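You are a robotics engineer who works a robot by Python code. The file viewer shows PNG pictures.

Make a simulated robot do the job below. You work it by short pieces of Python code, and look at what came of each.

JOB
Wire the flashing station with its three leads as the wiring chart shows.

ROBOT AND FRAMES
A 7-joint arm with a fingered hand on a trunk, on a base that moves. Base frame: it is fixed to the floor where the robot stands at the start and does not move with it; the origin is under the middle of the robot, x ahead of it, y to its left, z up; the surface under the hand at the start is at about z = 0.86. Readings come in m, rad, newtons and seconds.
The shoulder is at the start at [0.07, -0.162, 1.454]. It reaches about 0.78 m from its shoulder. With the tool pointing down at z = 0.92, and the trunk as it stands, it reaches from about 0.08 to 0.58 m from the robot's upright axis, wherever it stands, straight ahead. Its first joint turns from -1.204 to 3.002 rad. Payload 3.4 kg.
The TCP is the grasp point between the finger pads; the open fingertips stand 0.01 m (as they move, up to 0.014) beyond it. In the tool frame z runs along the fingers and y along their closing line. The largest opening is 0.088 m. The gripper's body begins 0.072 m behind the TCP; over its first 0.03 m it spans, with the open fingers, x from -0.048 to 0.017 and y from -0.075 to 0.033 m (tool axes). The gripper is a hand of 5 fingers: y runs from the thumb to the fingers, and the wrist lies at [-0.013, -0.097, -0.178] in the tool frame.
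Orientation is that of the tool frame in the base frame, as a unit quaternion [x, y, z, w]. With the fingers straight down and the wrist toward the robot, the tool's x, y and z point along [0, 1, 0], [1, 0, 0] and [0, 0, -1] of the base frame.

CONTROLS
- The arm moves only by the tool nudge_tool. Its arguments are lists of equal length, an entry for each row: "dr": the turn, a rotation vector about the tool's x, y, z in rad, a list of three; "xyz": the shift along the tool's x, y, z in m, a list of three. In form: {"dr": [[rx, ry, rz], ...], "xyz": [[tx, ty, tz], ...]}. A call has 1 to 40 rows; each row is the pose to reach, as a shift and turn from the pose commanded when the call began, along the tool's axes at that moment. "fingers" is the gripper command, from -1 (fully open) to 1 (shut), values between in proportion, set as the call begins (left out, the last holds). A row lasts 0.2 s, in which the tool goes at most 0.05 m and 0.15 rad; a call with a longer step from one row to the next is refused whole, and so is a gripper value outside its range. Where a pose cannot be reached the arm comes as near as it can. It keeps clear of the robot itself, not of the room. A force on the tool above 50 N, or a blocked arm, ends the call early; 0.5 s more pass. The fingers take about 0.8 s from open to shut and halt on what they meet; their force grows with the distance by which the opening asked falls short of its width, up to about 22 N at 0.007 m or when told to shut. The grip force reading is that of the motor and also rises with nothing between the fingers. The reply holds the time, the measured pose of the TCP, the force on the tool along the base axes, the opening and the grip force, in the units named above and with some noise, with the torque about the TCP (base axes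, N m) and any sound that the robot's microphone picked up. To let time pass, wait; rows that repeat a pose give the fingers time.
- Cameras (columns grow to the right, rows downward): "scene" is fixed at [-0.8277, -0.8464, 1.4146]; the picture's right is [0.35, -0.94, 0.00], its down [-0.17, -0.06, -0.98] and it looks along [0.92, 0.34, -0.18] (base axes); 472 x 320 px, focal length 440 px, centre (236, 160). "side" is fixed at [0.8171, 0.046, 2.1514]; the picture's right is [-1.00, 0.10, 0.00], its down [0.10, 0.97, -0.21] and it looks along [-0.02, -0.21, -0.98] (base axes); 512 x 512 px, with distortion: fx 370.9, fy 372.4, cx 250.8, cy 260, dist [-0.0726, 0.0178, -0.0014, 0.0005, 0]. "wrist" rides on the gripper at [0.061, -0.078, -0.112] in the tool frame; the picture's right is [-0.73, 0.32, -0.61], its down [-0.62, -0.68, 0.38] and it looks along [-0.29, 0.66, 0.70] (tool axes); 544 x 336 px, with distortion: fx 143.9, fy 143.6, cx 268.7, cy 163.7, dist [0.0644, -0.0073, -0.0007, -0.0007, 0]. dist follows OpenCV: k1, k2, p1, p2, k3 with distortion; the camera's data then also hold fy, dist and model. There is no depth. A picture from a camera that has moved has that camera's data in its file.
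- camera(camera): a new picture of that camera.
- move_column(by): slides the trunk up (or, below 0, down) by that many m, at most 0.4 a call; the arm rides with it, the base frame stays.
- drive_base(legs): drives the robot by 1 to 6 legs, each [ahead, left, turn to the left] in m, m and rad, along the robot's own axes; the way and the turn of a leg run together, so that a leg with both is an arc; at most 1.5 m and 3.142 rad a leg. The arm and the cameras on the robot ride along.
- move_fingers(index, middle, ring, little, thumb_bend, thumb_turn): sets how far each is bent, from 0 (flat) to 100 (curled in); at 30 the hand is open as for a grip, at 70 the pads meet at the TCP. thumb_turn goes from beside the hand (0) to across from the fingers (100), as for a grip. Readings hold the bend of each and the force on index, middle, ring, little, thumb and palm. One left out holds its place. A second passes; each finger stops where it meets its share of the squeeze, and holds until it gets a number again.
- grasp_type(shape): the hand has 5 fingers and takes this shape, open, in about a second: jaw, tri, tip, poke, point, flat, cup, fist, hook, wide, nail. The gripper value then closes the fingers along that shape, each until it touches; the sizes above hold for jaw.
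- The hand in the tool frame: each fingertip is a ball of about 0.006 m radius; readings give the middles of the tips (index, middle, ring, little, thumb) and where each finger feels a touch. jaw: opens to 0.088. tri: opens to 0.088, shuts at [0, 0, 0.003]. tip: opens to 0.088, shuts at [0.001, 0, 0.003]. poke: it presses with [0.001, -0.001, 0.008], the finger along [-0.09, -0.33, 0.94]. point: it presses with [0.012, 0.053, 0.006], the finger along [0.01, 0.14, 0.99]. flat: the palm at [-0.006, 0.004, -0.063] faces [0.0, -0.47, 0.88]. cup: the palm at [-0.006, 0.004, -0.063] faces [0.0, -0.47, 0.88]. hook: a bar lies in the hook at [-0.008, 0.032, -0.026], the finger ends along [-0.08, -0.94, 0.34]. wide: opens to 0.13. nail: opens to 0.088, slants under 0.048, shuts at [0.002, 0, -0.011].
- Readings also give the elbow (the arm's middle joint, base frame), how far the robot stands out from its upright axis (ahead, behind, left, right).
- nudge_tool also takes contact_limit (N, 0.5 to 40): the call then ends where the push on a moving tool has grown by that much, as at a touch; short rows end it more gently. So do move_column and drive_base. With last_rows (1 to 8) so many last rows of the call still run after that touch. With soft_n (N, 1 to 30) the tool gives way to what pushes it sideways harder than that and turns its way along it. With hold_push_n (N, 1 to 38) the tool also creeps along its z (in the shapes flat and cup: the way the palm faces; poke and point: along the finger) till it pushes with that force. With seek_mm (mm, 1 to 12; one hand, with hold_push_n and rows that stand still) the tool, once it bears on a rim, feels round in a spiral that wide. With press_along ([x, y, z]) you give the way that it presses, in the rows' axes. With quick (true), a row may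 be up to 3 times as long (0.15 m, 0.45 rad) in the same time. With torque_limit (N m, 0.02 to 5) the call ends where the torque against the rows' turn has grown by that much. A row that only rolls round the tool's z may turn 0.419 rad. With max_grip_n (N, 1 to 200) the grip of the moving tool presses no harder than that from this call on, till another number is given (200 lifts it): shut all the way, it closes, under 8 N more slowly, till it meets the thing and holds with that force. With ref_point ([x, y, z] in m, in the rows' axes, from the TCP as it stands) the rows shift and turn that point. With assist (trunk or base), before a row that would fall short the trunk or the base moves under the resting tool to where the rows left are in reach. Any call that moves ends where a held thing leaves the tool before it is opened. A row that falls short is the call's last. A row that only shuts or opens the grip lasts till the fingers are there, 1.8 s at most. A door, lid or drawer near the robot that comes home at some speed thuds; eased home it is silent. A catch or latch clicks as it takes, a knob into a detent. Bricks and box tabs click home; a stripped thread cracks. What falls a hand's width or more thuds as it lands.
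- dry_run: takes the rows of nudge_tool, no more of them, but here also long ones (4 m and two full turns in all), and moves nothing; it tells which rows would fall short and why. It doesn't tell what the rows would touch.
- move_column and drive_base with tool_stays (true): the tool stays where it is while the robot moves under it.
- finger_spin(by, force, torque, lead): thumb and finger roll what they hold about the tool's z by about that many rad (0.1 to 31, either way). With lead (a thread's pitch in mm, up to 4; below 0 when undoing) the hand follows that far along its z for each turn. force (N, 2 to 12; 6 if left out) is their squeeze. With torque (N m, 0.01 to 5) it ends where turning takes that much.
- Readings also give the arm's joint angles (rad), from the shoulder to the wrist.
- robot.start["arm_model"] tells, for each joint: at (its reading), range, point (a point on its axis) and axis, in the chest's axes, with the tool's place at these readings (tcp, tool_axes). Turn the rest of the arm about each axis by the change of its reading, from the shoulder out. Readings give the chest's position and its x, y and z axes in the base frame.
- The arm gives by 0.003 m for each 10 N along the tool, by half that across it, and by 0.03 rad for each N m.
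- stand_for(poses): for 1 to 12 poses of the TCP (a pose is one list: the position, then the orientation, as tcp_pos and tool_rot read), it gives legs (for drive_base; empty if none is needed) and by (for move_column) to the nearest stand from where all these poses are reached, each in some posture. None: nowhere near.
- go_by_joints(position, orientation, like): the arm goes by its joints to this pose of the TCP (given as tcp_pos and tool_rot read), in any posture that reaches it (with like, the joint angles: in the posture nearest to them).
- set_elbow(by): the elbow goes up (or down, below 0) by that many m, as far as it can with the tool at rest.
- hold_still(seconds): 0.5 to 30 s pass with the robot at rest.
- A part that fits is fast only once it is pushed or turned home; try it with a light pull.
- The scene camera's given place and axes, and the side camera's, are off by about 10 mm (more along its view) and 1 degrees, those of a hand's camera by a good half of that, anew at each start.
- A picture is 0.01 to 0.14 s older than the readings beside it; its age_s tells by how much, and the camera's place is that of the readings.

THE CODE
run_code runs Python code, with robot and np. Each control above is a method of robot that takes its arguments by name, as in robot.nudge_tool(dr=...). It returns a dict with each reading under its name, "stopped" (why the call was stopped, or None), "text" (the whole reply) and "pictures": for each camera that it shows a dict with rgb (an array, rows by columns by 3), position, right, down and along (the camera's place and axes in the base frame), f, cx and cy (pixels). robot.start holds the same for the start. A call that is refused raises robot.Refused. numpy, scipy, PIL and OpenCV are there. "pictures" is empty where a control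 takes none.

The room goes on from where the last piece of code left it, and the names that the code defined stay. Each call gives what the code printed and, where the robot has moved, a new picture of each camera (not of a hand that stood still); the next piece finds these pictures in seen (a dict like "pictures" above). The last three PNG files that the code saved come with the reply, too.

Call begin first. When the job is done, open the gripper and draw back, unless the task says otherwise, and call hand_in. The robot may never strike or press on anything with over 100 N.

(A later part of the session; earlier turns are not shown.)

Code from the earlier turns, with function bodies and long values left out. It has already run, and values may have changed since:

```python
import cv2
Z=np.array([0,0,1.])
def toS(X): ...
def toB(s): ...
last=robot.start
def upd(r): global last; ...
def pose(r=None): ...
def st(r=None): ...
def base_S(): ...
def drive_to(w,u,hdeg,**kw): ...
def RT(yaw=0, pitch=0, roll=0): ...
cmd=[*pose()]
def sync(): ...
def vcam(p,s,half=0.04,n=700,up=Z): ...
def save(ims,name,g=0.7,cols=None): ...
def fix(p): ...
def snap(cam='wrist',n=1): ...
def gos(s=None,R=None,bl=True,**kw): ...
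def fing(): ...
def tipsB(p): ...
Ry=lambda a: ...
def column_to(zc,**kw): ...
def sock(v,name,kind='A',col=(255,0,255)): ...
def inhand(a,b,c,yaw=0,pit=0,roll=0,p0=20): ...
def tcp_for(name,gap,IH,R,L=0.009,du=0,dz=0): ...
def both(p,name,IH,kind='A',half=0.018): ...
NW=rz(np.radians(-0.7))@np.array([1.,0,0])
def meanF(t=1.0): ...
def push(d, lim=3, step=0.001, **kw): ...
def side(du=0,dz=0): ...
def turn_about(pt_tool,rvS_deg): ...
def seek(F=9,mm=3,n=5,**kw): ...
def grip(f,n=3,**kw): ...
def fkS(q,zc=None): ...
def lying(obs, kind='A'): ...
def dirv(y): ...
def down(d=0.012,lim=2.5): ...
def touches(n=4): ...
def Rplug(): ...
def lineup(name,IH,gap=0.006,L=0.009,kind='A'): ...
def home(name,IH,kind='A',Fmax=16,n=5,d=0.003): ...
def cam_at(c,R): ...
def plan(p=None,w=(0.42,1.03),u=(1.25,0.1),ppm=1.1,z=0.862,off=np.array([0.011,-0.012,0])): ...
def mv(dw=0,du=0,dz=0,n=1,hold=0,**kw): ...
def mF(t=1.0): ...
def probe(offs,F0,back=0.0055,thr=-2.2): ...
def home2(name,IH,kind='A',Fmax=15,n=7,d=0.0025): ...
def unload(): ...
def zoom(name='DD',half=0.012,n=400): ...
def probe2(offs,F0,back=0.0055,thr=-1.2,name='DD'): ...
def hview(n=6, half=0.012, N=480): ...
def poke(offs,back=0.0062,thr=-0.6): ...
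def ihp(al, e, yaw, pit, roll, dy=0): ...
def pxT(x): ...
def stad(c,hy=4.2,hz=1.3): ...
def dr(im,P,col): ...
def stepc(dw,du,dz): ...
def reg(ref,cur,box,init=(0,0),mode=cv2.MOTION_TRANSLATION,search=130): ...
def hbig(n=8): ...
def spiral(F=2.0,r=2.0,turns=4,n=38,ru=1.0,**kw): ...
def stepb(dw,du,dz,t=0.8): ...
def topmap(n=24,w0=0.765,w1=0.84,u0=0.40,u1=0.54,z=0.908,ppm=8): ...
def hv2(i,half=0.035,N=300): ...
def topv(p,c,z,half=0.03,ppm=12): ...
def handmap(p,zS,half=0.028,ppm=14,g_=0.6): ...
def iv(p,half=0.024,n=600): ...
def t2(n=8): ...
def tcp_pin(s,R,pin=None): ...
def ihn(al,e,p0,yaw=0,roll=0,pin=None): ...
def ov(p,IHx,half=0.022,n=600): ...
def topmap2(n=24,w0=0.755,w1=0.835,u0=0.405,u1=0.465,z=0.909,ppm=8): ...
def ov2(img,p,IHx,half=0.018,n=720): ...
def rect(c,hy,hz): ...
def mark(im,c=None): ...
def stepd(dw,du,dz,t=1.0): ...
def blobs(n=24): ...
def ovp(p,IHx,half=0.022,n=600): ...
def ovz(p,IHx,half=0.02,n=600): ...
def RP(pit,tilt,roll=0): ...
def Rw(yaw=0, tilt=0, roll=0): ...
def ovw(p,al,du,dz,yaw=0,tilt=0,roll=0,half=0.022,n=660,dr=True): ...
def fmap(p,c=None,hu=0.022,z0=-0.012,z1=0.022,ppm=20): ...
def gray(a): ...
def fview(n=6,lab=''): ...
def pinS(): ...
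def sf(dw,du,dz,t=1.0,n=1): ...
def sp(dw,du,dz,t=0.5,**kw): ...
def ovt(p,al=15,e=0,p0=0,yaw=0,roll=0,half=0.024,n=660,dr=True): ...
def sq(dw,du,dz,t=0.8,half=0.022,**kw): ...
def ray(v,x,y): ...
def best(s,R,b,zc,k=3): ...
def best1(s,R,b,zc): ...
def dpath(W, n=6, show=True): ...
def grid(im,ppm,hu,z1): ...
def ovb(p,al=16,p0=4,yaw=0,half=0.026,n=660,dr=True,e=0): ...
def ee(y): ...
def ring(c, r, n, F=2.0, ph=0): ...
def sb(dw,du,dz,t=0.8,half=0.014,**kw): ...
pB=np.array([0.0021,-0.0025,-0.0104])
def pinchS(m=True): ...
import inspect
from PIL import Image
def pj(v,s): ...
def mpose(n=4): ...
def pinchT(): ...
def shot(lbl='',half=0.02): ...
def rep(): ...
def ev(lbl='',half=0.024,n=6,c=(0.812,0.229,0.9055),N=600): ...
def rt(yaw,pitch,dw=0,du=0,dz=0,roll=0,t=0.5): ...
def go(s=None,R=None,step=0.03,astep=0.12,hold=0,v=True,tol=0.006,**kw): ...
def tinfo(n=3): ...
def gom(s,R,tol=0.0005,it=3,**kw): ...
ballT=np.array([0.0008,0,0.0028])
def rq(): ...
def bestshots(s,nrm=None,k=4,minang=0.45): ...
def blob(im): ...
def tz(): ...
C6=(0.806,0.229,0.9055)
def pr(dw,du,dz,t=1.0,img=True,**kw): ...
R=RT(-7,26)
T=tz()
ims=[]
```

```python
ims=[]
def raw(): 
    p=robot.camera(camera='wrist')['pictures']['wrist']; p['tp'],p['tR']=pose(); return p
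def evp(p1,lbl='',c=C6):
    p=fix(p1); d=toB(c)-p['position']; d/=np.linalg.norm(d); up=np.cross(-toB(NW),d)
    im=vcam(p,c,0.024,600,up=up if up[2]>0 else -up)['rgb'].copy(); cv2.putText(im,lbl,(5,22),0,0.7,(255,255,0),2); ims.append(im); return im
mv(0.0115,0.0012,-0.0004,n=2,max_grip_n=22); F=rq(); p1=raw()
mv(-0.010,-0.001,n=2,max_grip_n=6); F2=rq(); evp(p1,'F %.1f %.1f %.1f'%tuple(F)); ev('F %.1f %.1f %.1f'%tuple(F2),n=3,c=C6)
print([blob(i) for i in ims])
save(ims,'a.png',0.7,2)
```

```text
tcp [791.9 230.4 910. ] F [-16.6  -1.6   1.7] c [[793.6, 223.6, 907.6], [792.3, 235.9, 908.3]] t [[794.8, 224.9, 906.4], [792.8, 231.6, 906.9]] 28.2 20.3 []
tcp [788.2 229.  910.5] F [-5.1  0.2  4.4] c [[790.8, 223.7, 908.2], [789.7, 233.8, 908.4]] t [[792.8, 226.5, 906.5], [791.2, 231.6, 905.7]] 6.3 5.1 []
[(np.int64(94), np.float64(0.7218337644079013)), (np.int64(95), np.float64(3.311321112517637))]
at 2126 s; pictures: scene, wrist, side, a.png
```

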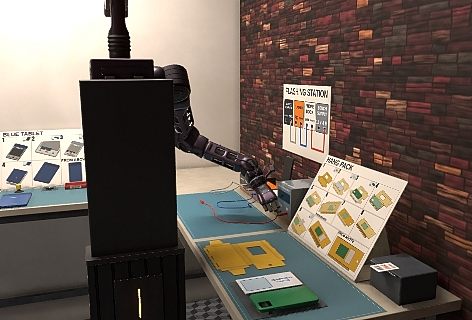

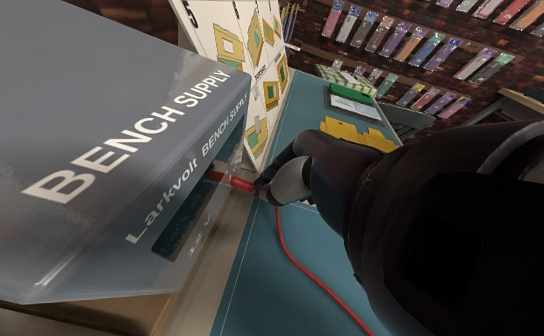

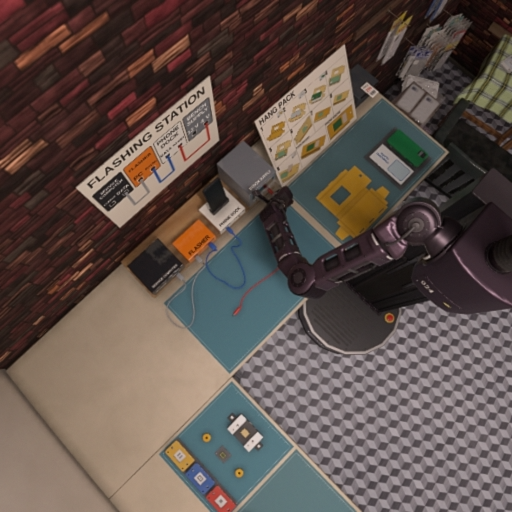

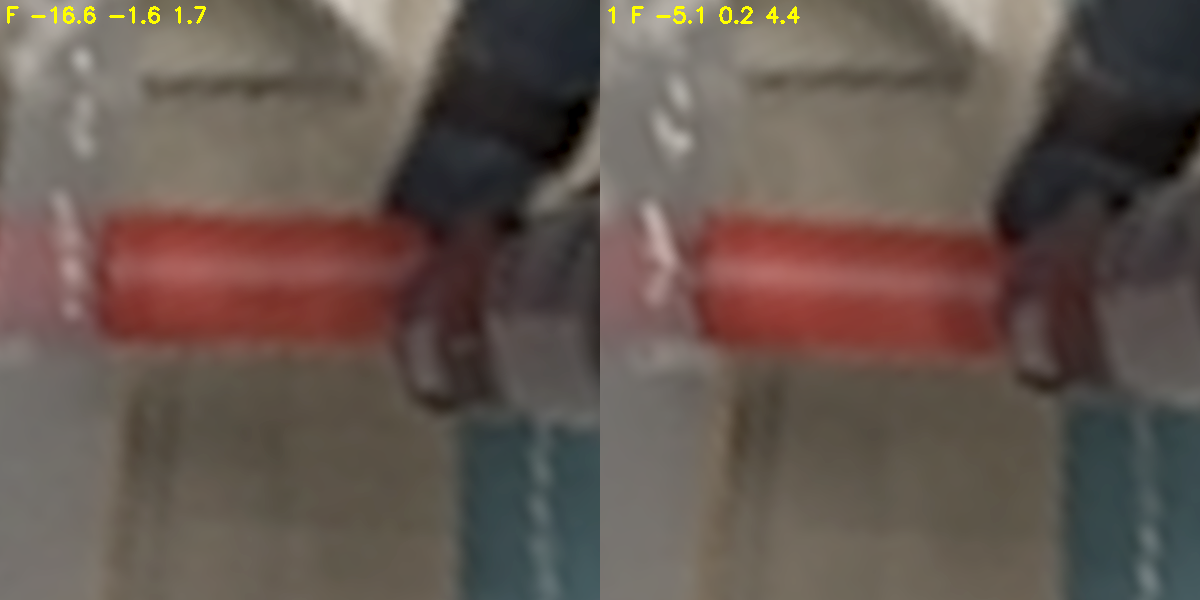

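```python
ims=[]
mv(-0.003,0,0.001,n=1); grip(0.55,n=3,max_grip_n=4); sync()
R=RT(-3,24)
gom(tcp_pin([0.802,0.2295,0.9055],R,ballT),R,step=0.008)
print(blob(ev(n=6,c=C6)))
grip(1,n=3,max_grip_n=6); tinfo(1)
for k in range(3):
    F=pr(-1.5,0,0,t=0.5)
    if F[0]>3.2: break
pr(3,0,0,t=0.5,img=False)
grip(0.55,n=3); print(blob(ev(n=6,c=C6)))
save(ims,'a.png',0.7,3)
```

```text
t 2128.0 stop None S [0.7867 0.2301 0.9102] F [-0.4  0.2 -0.6] open 0.0176 grip 0.1 q [ 0.89  0.18  2.18  1.56 -1.58 -0.68  1.78]
tips [[0.0002, 0.0156, 0.004], [-0.0077, -0.0027, -0.0398], [-0.0001, -0.0157, 0.0033]] ff [0.0, 0.0, 0.1, 0.0, 0.1, 0.0] bend [60.0, 93.0, 95.0, 96.0, 62.0, 100.0] {} []
at [798.9 230.2 907.7] err [ 1.3 -0.6  0. ]
(np.int64(102), np.float64(2.3898719122865644))
t 2135.3 stop None S [0.7988 0.2303 0.9075] F [-0.4  0.3 -0.4] open 0.006 grip 5.7 q [ 0.88  0.21  2.19  1.54 -1.51 -0.66  1.64]
tips [[0.0013, 0.0088, 0.0032], [-0.0067, -0.0038, -0.0473], [-0.0001, -0.0096, 0.0032]] ff [6.4, 0.0, 0.0, 0.0, 6.3, 0.0] bend [67.0, 99.0, 100.0, 100.0, 67.0, 100.0] {'touch': [[0.0013, 0.0053, 0.003], None, None, None, [0.0004, -0.0061, 0.0023]]} []
centres [[800.8, 221.3, 905.2], [800.4, 239.7, 904.7]] touch [[800.3, 225.6, 905.3], [800.5, 235.9, 906.1]] [6.4, 0.0, 0.0, 0.0, 6.3, 0.0] 0.0061 [-0.2  0.2  0.2]
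1 cmd [799.5 228.7 905.8] c [800.4 230.1 904.7] t [800.3 229.9 905.4] F [0.1 1.  0.6] 6.5 6.6 (96, np.float64(0.4)) []
2 cmd [798.  228.7 905.8] c [800.5 230.2 904.3] t [799.5 229.6 904.6] F [2.9 0.3 0.7] 6.6 6.1 (91, np.float64(0.9)) []
3 cmd [796.5 228.8 905.8] c [799.6 231.1 904.5] t [799.6 231.2 904.8] F [ 4.4 -0.6  0.3] 6.5 6.3 (94, np.float64(1.5)) []
3 cmd [799.5 228.7 905.8] c [799.7 231.6 905. ] t [799.5 230.6 905.2] F [ 1.9  0.2 -0.2] 6.1 6.6 None []
t 2141.1 stop None S [0.7971 0.2302 0.9072] F [-0.4  0.3 -0.7] open 0.0199 grip 0.1 q [ 0.88  0.21  2.19  1.55 -1.51 -0.65  1.64]
tips [[-0.0002, 0.0164, 0.0025], [-0.0073, -0.0033, -0.0395], [0.0001, -0.016, 0.002]] ff [0.0, 0.0, 0.0, 0.1, 0.0, 0.0] bend [60.0, 93.0, 95.0, 97.0, 61.0, 100.0] {} []
(np.int64(92), np.float64(1.212819592108435))
at 2141 s; pictures: scene, wrist, side, a.png
```

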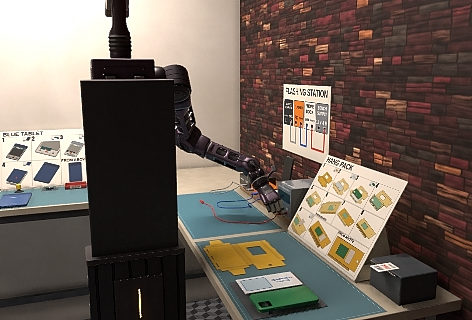

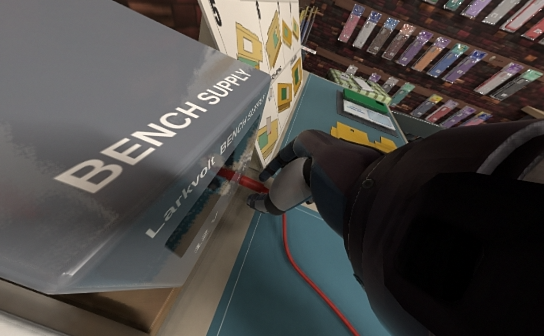

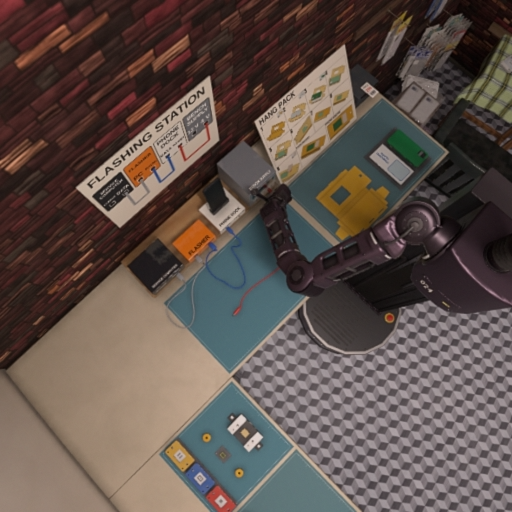

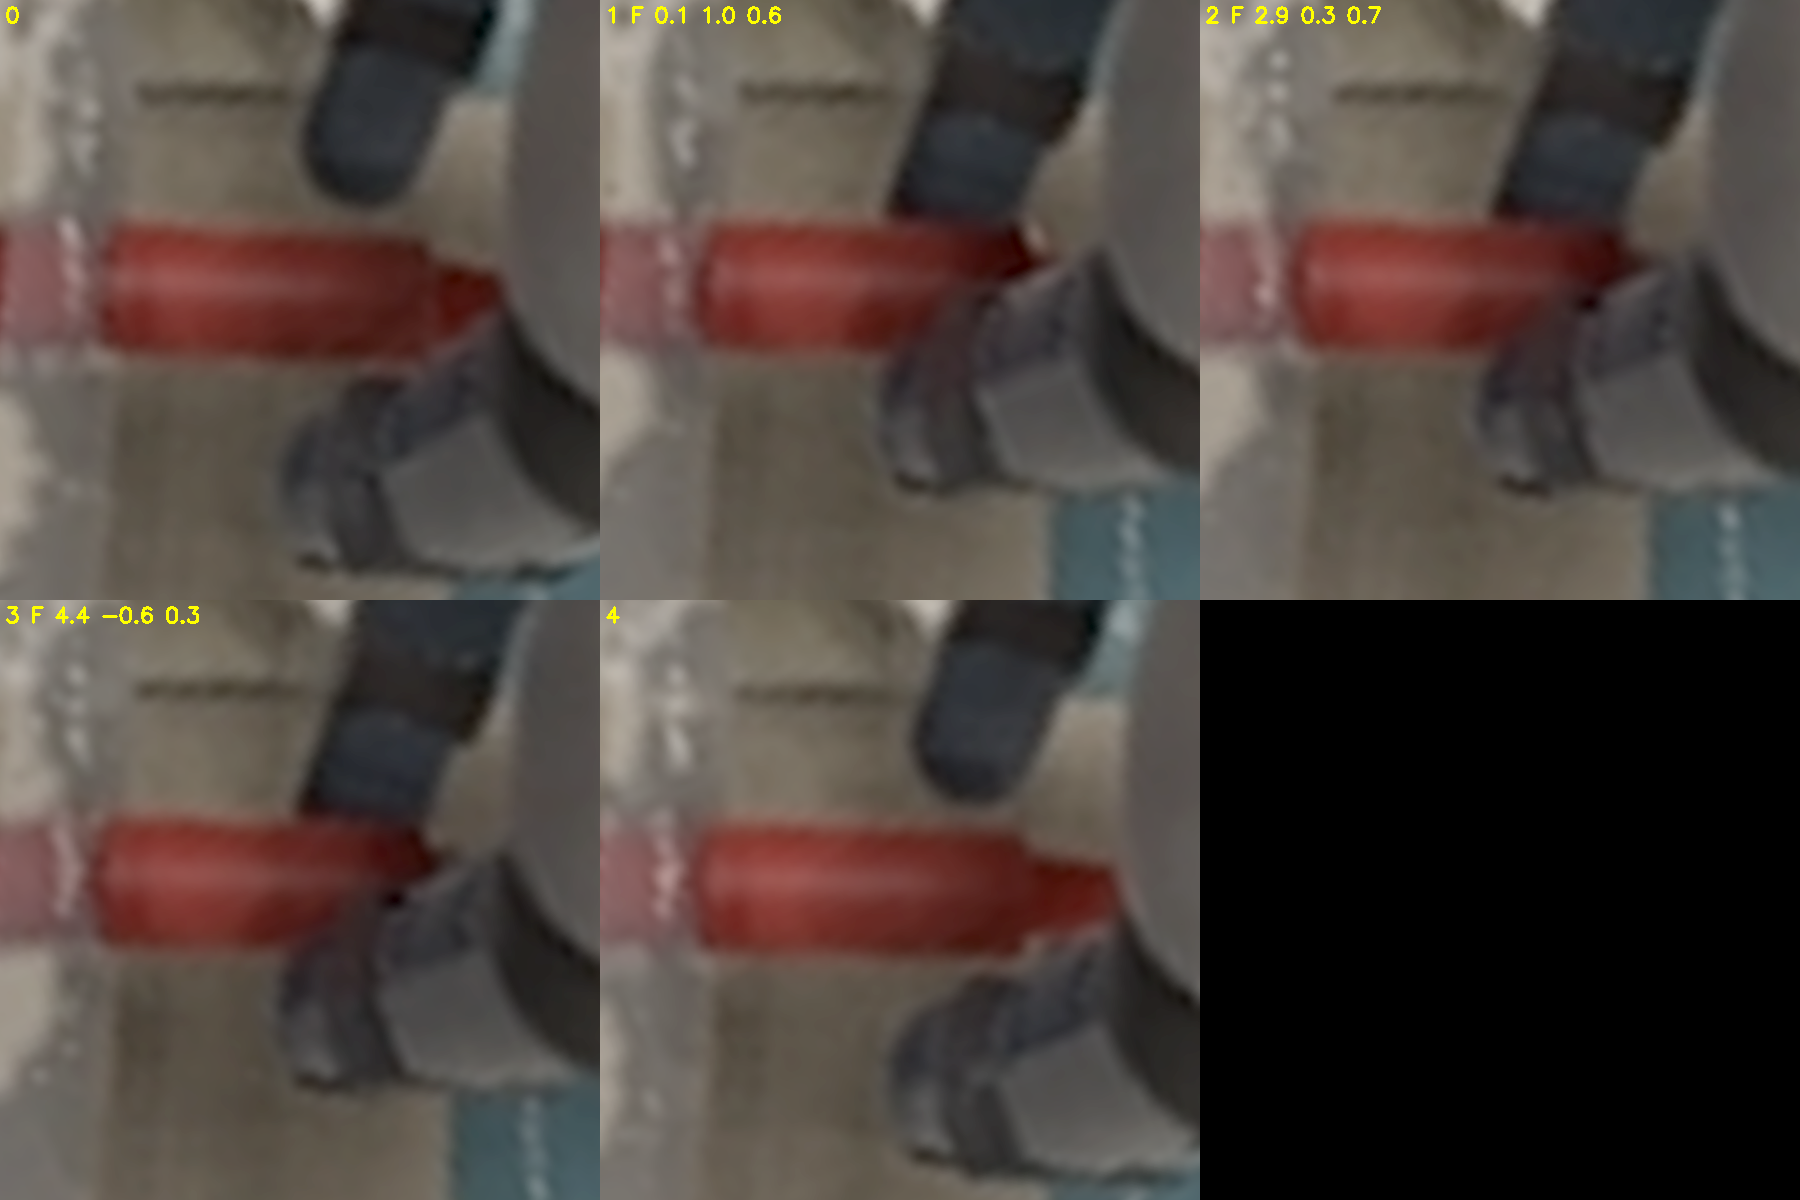

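```python
go(toS(cmd[0])+[-0.012,0,0.035],step=0.012,v=False)
go([0.72,0.27,1.02],RT(0,26),step=0.025)
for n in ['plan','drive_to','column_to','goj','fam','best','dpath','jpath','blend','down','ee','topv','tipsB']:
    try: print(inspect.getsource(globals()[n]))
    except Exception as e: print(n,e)
plan(u=(0.15,0.8))
```

```text
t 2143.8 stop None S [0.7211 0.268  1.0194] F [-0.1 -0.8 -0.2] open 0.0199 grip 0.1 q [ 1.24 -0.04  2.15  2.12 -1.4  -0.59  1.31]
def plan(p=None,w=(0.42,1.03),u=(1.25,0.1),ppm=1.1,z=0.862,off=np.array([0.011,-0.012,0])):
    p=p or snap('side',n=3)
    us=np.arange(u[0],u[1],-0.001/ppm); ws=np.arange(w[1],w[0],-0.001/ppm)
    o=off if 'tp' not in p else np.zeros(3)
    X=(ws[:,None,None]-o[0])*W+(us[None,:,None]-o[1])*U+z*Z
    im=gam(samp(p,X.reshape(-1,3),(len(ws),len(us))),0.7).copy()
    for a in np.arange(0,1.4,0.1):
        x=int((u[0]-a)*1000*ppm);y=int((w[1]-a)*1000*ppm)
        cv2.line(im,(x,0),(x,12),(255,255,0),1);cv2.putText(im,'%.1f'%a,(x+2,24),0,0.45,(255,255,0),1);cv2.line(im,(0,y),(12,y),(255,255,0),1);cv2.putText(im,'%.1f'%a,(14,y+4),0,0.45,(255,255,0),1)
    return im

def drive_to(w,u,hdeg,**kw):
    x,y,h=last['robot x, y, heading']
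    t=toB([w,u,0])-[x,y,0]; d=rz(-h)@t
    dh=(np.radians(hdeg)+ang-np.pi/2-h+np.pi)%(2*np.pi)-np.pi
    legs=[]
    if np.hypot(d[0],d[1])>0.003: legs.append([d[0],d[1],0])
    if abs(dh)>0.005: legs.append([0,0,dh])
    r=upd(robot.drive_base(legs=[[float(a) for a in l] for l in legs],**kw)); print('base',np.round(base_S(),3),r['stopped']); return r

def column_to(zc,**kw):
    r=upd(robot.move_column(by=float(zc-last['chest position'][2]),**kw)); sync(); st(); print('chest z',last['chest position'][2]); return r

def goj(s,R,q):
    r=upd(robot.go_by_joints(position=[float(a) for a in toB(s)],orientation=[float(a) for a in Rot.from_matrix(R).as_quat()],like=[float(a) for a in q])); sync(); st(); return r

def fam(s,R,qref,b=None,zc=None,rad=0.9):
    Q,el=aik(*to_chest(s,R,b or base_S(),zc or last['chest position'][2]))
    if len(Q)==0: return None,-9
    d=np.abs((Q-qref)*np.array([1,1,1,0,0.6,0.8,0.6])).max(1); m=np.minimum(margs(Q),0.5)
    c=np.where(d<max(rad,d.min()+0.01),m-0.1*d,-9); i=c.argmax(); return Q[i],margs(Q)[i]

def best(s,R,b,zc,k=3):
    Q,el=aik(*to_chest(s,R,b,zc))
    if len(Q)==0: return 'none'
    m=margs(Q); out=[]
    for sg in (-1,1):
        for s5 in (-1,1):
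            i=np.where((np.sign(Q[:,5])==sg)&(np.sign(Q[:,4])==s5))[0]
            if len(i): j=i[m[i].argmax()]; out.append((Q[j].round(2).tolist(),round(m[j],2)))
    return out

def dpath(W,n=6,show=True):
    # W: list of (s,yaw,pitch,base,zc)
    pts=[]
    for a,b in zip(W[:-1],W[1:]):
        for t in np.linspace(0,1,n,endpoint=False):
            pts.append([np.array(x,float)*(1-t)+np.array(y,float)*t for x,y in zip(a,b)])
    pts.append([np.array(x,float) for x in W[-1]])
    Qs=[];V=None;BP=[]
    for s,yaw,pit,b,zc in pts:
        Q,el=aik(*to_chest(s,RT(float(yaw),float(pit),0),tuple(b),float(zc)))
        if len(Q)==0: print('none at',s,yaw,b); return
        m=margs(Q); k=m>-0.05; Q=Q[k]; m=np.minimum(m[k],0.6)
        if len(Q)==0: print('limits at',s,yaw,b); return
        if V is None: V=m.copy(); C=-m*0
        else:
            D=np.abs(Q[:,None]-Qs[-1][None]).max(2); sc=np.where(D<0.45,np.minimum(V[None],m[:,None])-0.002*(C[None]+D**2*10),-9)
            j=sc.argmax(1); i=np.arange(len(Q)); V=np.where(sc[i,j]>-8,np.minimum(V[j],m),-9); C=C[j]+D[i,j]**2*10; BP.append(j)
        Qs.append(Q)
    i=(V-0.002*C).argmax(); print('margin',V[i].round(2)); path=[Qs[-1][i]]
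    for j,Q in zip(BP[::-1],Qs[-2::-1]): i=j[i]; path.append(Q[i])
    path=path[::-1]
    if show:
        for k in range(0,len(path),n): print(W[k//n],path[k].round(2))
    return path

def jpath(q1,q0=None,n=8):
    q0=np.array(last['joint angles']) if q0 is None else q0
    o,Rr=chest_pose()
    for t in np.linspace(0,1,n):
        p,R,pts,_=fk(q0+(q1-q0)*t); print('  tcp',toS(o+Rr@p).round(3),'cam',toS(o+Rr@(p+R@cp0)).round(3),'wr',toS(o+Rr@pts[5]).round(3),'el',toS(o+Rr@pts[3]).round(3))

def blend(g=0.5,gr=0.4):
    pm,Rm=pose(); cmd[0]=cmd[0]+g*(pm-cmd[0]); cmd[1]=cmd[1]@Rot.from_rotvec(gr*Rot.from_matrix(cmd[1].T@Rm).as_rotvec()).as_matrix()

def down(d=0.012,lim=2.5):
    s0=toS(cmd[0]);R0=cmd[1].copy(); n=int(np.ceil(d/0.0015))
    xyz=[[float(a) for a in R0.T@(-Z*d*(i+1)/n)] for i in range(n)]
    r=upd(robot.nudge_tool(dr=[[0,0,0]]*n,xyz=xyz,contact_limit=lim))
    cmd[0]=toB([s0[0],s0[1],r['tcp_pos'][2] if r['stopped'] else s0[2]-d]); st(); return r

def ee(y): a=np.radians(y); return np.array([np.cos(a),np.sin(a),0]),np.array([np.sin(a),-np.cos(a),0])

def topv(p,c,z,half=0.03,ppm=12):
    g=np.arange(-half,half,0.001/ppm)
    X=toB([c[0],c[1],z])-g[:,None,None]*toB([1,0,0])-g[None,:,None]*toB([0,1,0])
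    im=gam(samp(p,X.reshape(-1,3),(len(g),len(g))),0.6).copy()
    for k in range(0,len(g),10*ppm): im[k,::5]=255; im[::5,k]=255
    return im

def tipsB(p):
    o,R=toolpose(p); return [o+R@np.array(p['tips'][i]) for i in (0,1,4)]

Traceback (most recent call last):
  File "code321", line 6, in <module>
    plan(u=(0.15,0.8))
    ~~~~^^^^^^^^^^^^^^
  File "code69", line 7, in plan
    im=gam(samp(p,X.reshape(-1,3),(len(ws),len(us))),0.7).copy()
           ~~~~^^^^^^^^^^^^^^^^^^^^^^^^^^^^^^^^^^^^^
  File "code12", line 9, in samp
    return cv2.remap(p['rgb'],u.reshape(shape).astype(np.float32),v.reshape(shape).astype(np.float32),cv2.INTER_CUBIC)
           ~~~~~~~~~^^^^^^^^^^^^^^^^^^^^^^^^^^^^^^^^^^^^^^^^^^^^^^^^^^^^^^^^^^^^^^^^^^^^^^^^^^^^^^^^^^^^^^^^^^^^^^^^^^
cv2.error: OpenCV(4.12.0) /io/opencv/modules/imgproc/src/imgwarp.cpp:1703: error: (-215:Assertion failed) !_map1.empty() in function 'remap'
at 2144 s; pictures: scene, wrist, side
```

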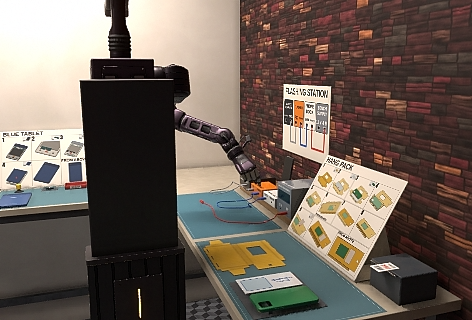

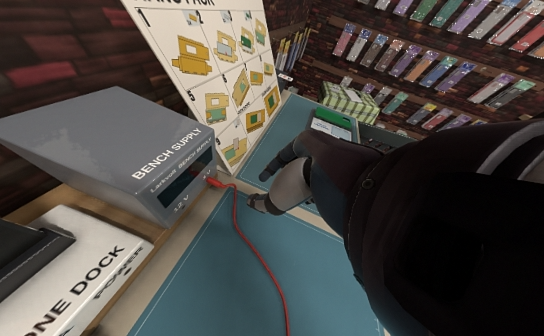

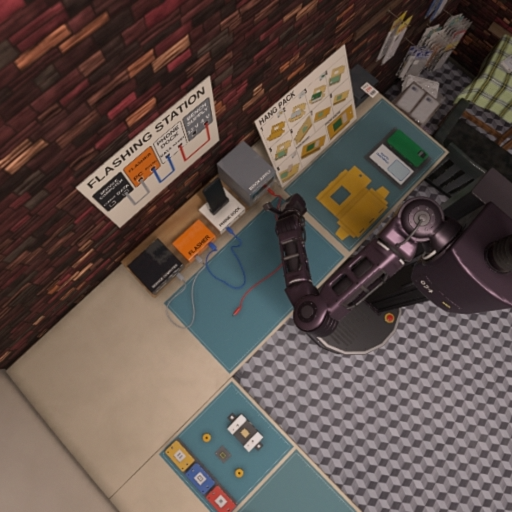

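```python
im=plan(w=(0.42,0.92),u=(0.8,0.1),ppm=2.2); Image.fromarray(im).save('a.png')
print(np.round(base_S(),3),last['chest position'],last['joint angles'])
s2=[0.606,0.60,0.868]; sD=[0.80,0.375,0.905]
for b in [(0.15,0.25,90),(0.15,0.33,90),(0.2,0.3,90),(0.12,0.15,90),(0.15,0.4,90)]:
    print(b)
    dpath([([0.72,0.27,1.02],0,26,(0.252,0.15,90),1.38),([0.62,0.58,0.95],90,22,b,1.42),(s2,90,22,b,1.42),([0.65,0.45,0.95],45,26,b,1.42),([0.75,0.375,0.93],0,30,(0.25,0.30,90),1.38),(sD,0,30,(0.25,0.30,90),1.38)])
```

```text
[ 0.252  0.15  89.949] [0.2756, -0.1016, 1.3792] [1.244, -0.042, 2.149, 2.117, -1.398, -0.59, 1.307]
(0.15, 0.25, 90)
margin 0.22
([0.72, 0.27, 1.02], 0, 26, (0.252, 0.15, 90), 1.38) [ 1.46  0.16  2.35  2.1  -1.42 -0.26  1.17]
([0.62, 0.58, 0.95], 90, 22, (0.15, 0.25, 90), 1.42) [ 0.82 -0.18  1.93  1.71 -0.08 -0.8  -0.44]
([0.606, 0.6, 0.868], 90, 22, (0.15, 0.25, 90), 1.42) [ 0.64 -0.15  1.84  1.33 -0.01 -0.5  -0.33]
([0.65, 0.45, 0.95], 45, 26, (0.15, 0.25, 90), 1.42) [ 0.79 -0.16  2.04  1.79 -0.48 -0.55  0.44]
([0.75, 0.375, 0.93], 0, 30, (0.25, 0.3, 90), 1.38) [ 1.    0.13  2.33  1.8  -1.23 -0.4   1.33]
([0.8, 0.375, 0.905], 0, 30, (0.25, 0.3, 90), 1.38) [ 0.9   0.25  2.3   1.54 -1.5  -0.43  1.61]
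(0.15, 0.33, 90)
margin 0.24
([0.72, 0.27, 1.02], 0, 26, (0.252, 0.15, 90), 1.38) [ 1.3   0.02  2.2   2.1  -1.41 -0.5   1.27]
([0.62, 0.58, 0.95], 90, 22, (0.15, 0.33, 90), 1.42) [ 0.74 -0.14  2.06  1.85  0.1  -1.   -0.61]
([0.606, 0.6, 0.868], 90, 22, (0.15, 0.33, 90), 1.42) [ 0.62 -0.15  2.04  1.5   0.24 -0.71 -0.66]
([0.65, 0.45, 0.95], 45, 26, (0.15, 0.33, 90), 1.42) [ 0.69 -0.1   2.17  1.88 -0.14 -0.7   0.14]
([0.75, 0.375, 0.93], 0, 30, (0.25, 0.3, 90), 1.38) [ 0.95  0.08  2.28  1.8  -1.23 -0.47  1.38]
([0.8, 0.375, 0.905], 0, 30, (0.25, 0.3, 90), 1.38) [ 0.85  0.21  2.25  1.54 -1.45 -0.49  1.63]
(0.2, 0.3, 90)
margin 0.18
([0.72, 0.27, 1.02], 0, 26, (0.252, 0.15, 90), 1.38) [ 1.4   0.11  2.3   2.1  -1.42 -0.34  1.21]
([0.62, 0.58, 0.95], 90, 22, (0.2, 0.3, 90), 1.42) [ 0.99 -0.18  2.29  1.92  0.16 -0.93 -0.9 ]
([0.606, 0.6, 0.868], 90, 22, (0.2, 0.3, 90), 1.42) [ 0.84 -0.19  2.29  1.56  0.35 -0.68 -1.  ]
([0.65, 0.45, 0.95], 45, 26, (0.2, 0.3, 90), 1.42) [ 0.89 -0.18  2.32  1.97  0.01 -0.6  -0.11]
([0.75, 0.375, 0.93], 0, 30, (0.25, 0.3, 90), 1.38) [ 1.    0.13  2.33  1.8  -1.23 -0.4   1.33]
([0.8, 0.375, 0.905], 0, 30, (0.25, 0.3, 90), 1.38) [ 0.9   0.25  2.3   1.54 -1.5  -0.43  1.61]
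(0.12, 0.15, 90)
margin 0.27
([0.72, 0.27, 1.02], 0, 26, (0.252, 0.15, 90), 1.38) [ 1.3   0.02  2.2   2.1  -1.41 -0.5   1.27]
([0.62, 0.58, 0.95], 90, 22, (0.12, 0.15, 90), 1.42) [ 0.86 -0.06  1.77  1.33 -0.45 -0.57 -0.06]
([0.606, 0.6, 0.868], 90, 22, (0.12, 0.15, 90), 1.42) [ 0.73  0.07  1.75  0.82 -0.74 -0.25  0.36]
([0.65, 0.45, 0.95], 45, 26, (0.12, 0.15, 90), 1.42) [ 0.91 -0.07  1.95  1.48 -1.14 -0.42  1.02]
([0.75, 0.375, 0.93], 0, 30, (0.25, 0.3, 90), 1.38) [ 0.95  0.08  2.28  1.8  -1.23 -0.47  1.38]
([0.8, 0.375, 0.905], 0, 30, (0.25, 0.3, 90), 1.38) [ 0.85  0.21  2.25  1.54 -1.45 -0.49  1.63]
(0.15, 0.4, 90)
margin 0.23
([0.72, 0.27, 1.02], 0, 26, (0.252, 0.15, 90), 1.38) [ 1.3   0.02  2.2   2.1  -1.41 -0.5   1.27]
([0.62, 0.58, 0.95], 90, 22, (0.15, 0.4, 90), 1.42) [ 0.54 -0.14  2.05  1.91  0.24 -1.15 -0.54]
([0.606, 0.6, 0.868], 90, 22, (0.15, 0.4, 90), 1.42) [ 0.45 -0.17  2.01  1.58  0.37 -0.83 -0.6 ]
([0.65, 0.45, 0.95], 45, 26, (0.15, 0.4, 90), 1.42) [ 0.47 -0.1   2.16  1.9   0.   -0.84  0.19]
([0.75, 0.375, 0.93], 0, 30, (0.25, 0.3, 90), 1.38) [ 1.    0.13  2.33  1.8  -1.23 -0.4   1.33]
([0.8, 0.375, 0.905], 0, 30, (0.25, 0.3, 90), 1.38) [ 0.9   0.25  2.3   1.54 -1.5  -0.43  1.61]
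at 2144 s; pictures: a.png
```

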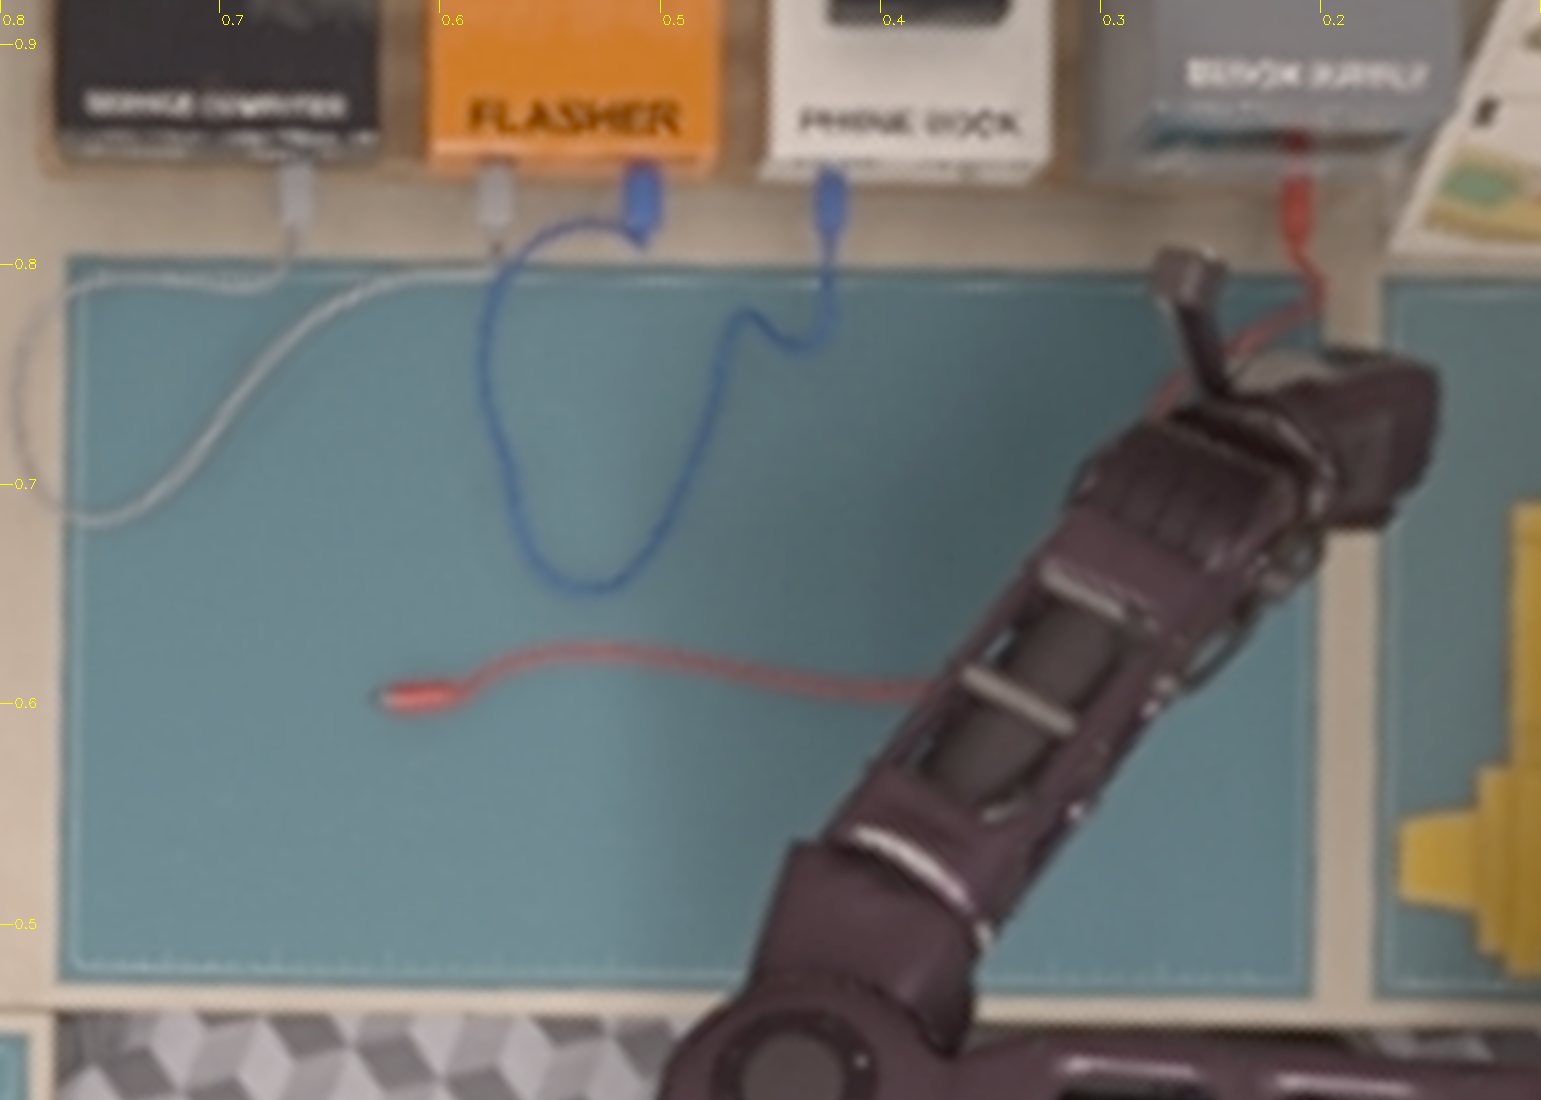

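```python
drive_to(0.15,0.27,90); sync(); st()
column_to(1.42)
for s,y in [([0.61,0.47,1.02],30),([0.605,0.54,0.99],60),([0.602,0.595,0.95],91)]:
    gos(s,RT(y,23),step=0.03)
print(last['elbow'],toS(last['elbow']))
```

```text
base [ 0.148  0.268 89.834] None
t 2145.7 stop None S [0.6172 0.3954 1.02  ] F [ 0.3 -0.5  0.2] open 0.0199 grip 0.1 q [ 1.25 -0.04  2.15  2.12 -1.4  -0.59  1.31]
t 2146.8 stop None S [0.6177 0.3944 1.0606] F [ 0.   0.5 -0.5] open 0.0199 grip 0.0 q [ 1.25 -0.04  2.15  2.11 -1.4  -0.59  1.32]
chest z 1.4205
t 2148.3 stop None S [0.61   0.4694 1.0199] F [-0.1 -0.  -0.8] open 0.0199 grip 0.0 q [ 1.2  -0.18  2.2   2.06 -0.89 -0.45  0.64]
t 2149.8 stop None S [0.6047 0.5398 0.9904] F [ 0.1 -0.6  0.6] open 0.0199 grip 0.0 q [ 1.01 -0.29  2.08  1.97 -0.36 -0.59  0.01]
t 2151.2 stop None S [0.6022 0.5943 0.9501] F [-0.2  0.1  0.3] open 0.0199 grip 0.0 q [ 0.88 -0.22  2.03  1.78  0.   -0.83 -0.59]
[0.609, 0.155, 1.2157] [0.2698 0.5676 1.2157]
at 2151 s; pictures: scene, wrist, side
```

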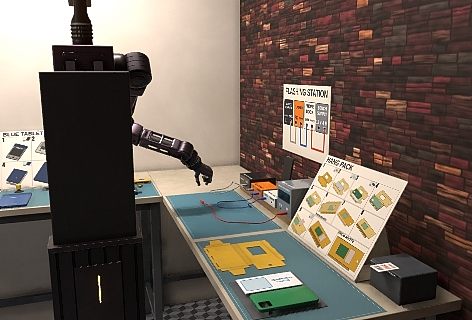

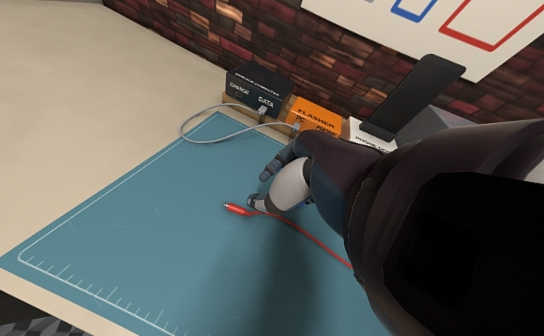

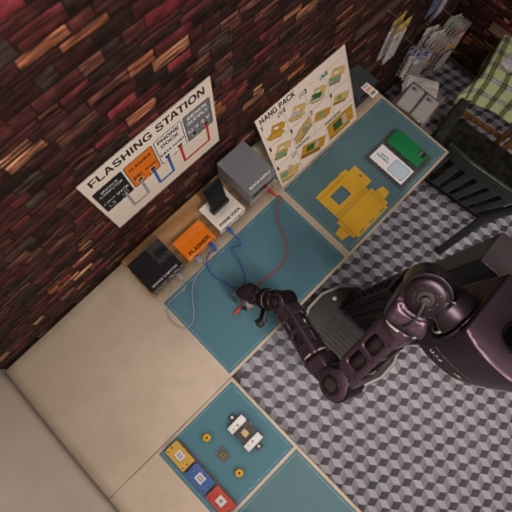

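```python
r=upd(robot.grasp_type(shape='nail')); sync()
grip(0.52,n=4,max_grip_n=5)
gos([0.602,0.603,0.895],RT(91,23),step=0.02)
F0=mF(1.5); print(F0)
p=snap('wrist',8)
im=topv(p,(0.602,0.61),0.8665,0.04,11); Image.fromarray(im).save('a.png')
print([toS(t).round(4) for t in tipsB(p)])
```

```text
t 2154.6 stop None S [0.602  0.5941 0.9504] F [-0.8  1.3 -0.1] open 0.0214 grip 0.1 q [ 0.88 -0.22  2.03  1.78  0.   -0.83 -0.59]
tips [[0.0017, 0.016, -0.0112], [-0.0073, -0.0033, -0.0395], [0.0014, -0.0174, -0.0122]] ff [0.0, 0.0, 0.0, 0.0, 0.1, 0.0] bend [71.0, 93.0, 95.0, 96.0, 50.0, 100.0] {} []
t 2155.6 stop None S [0.6029 0.603  0.8937] F [ 0.3 -0.8  0.5] open 0.0214 grip 0.1 q [ 0.87 -0.12  2.18  1.53  0.18 -0.67 -0.86]
[-0.0964  0.197  -0.17  ]
shot 279
[array([0.6174, 0.5987, 0.9053]), array([0.5983, 0.579 , 0.9277]), array([0.584 , 0.5975, 0.9059])]
at 2157 s; pictures: scene, wrist, side, a.png
```

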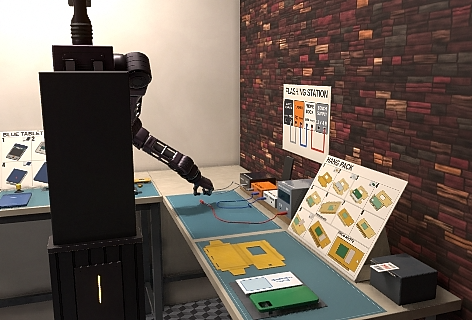

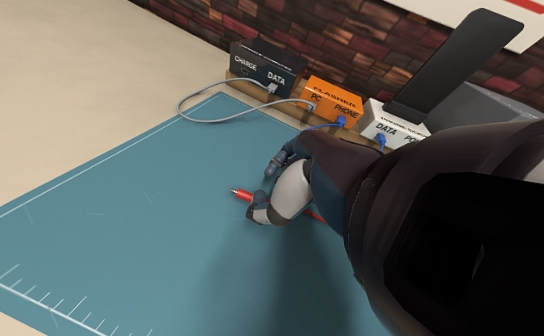

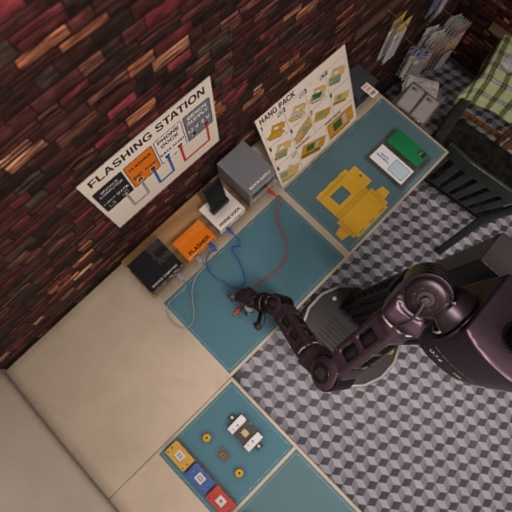

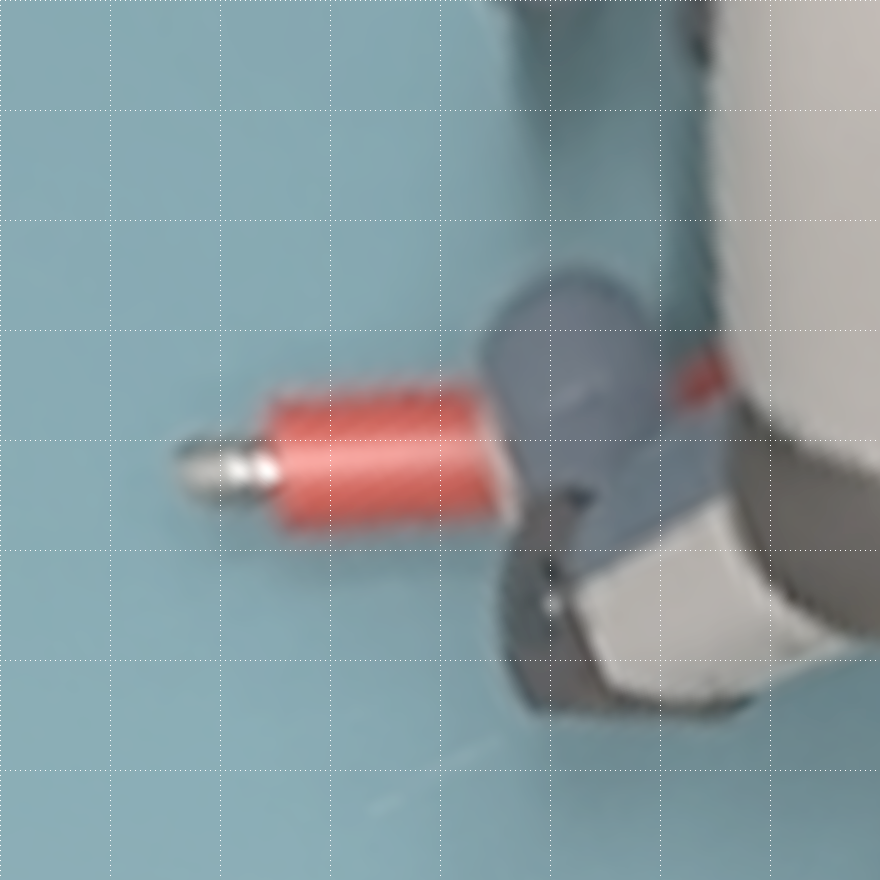

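```python
R=RT(93,22); nailT=np.array([0.0016,-0.0012,-0.0112])
gom(tcp_pin([0.599,0.6065,0.884],R,nailT),R,step=0.01)
p=snap('wrist',6); im1=handmap(p,0.8665,0.028,12)
down(0.022,2.5); tinfo(1)
p=snap('wrist',6); im2=handmap(p,0.8665,0.028,12)
Image.fromarray(np.hstack([im1,im2])).save('a.png')
```

```text
at [599.4 610.1 873.3] err [ 1.3 -0.9  0.1]
shot 280
t 2166.2 stop stopped in row 15: the force on the tool changed by as much as was asked; the commanded pose now lies on the row's line, as far along as the tool got S [0.5988 0.6101 0.8569] F [-0.2  0.3  2.6] open 0.0213 grip 0.0 q [ 0.86 -0.03  2.31  1.33  0.28 -0.59 -1.12]
centres [[614.6, 608.3, 867.5], [581.7, 606.2, 869.0]] touch None [0.0, 0.0, 0.0, 0.1, 1.5, 0.0] 0.0217 [0.4 0.  1.5]
shot 281
at 2167 s; pictures: scene, wrist, side, a.png
```

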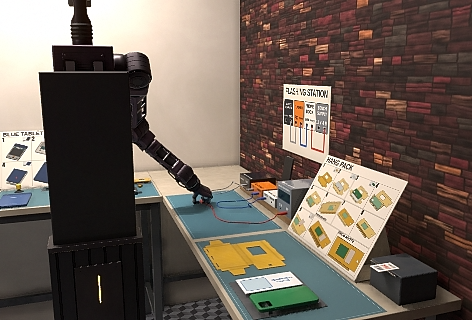

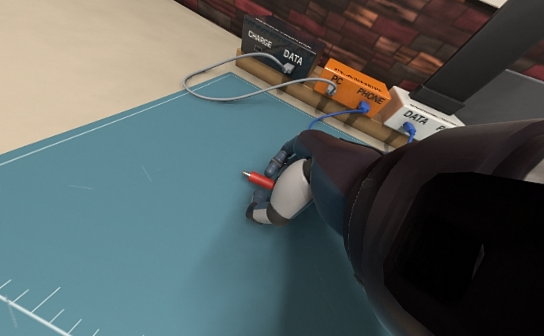

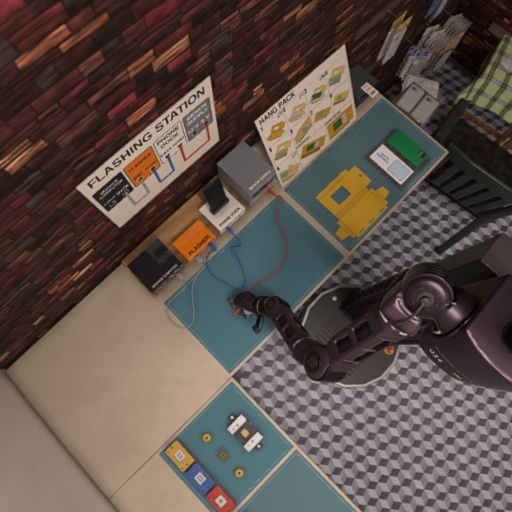

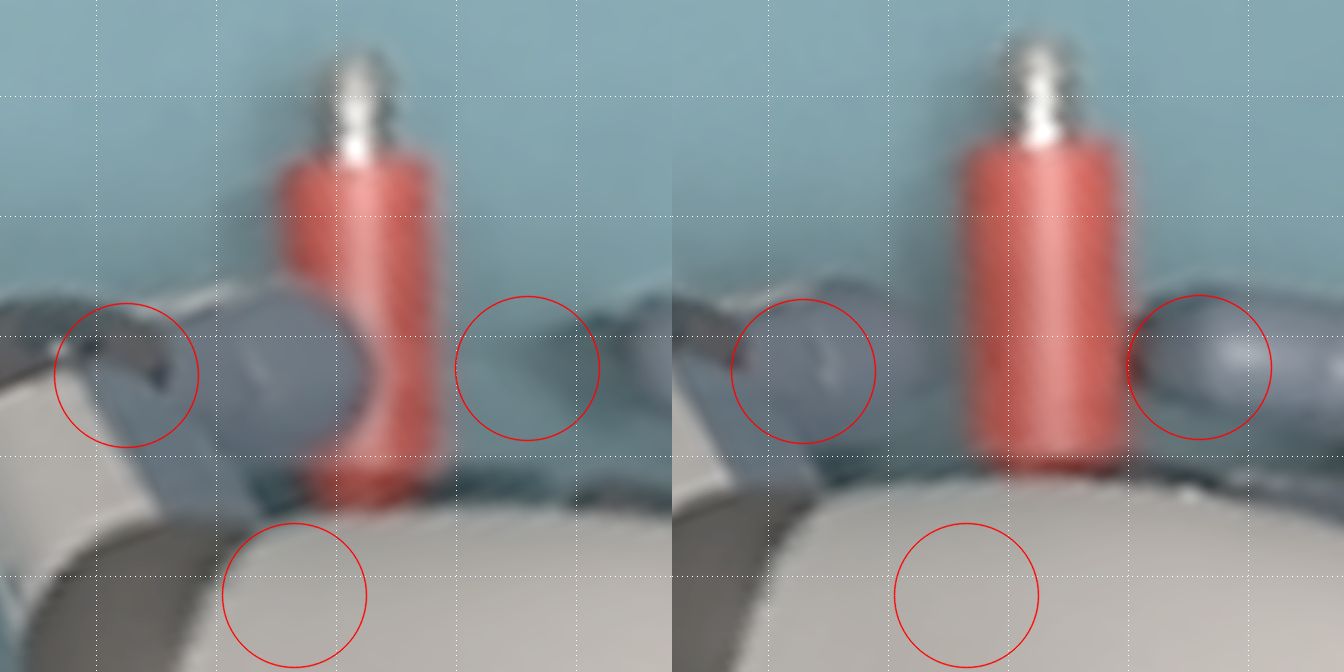

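```python
go(toS(cmd[0])+[0.0025,0,0.0015],v=False)
dn=[float(x) for x in cmd[1].T@(-Z)]
r=upd(robot.nudge_tool(dr=[[0,0,0]]*5,xyz=[[0,0,0]]*5,hold_push_n=3,press_along=dn)); st()
r=upd(robot.nudge_tool(dr=[[0,0,0]]*6,xyz=[[0,0,0]]*6,hold_push_n=3,press_along=dn,fingers=1,max_grip_n=5)); st(); fing(); sync()
p=snap('wrist',4); im1=handmap(p,0.8665,0.028,12); Pm=p
tinfo(1)
go(toS(cmd[0])+[0,0,0.024],step=0.008); fing()
p=snap('wrist',6); im2=handmap(p,toS(pose()[0]+pose()[1]@pB)[2],0.028,12); P1=p
Image.fromarray(np.hstack([im1,im2])).save('a.png')
```

```text
t 2168.6 stop None S [0.602  0.6095 0.8557] F [-0.4  0.3  2.7] open 0.0217 grip 0.0 q [ 0.86 -0.02  2.31  1.32  0.28 -0.58 -1.11]
t 2170.6 stop None S [0.6025 0.6081 0.8545] F [-0.7 -1.   3.5] open 0.0052 grip 4.8 q [ 0.86 -0.02  2.31  1.32  0.28 -0.58 -1.12]
tips [[0.0029, 0.0047, -0.0107], [-0.0074, -0.0034, -0.0458], [0.0013, -0.0129, -0.012]] ff [5.5, 0.0, 0.0, 0.1, 6.6, 0.0] bend [75.0, 98.0, 99.0, 100.0, 50.0, 100.0] {'touch': [[0.0029, 0.0021, -0.0096], None, None, None, [0.0019, -0.0093, -0.0109]]} []
shot 282
centres [[607.7, 608.1, 865.6], [589.6, 604.1, 866.0]] touch [[604.5, 606.8, 864.7], [593.2, 605.5, 864.8]] [5.4, 0.0, 0.1, 0.0, 6.7, 0.1] 0.0052 [-0.4 -1.2  3.1]
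t 2172.3 stop None S [0.6028 0.61   0.8781] F [-0.5  0.4 -0.1] open 0.0041 grip 2.5 q [ 0.92 -0.04  2.31  1.44  0.21 -0.64 -1.08]
tips [[0.0028, 0.006, -0.0101], [-0.0066, -0.0033, -0.0452], [0.0018, -0.0148, -0.0113]] ff [2.9, 0.0, 0.1, 0.1, 3.1, 0.0] bend [75.0, 98.0, 99.0, 100.0, 50.0, 100.0] {'touch': [[0.0032, 0.0026, -0.0096], None, None, None, [0.0022, -0.0086, -0.0106]]} []
shot 283
at 2172 s; pictures: scene, wrist, side, a.png
```

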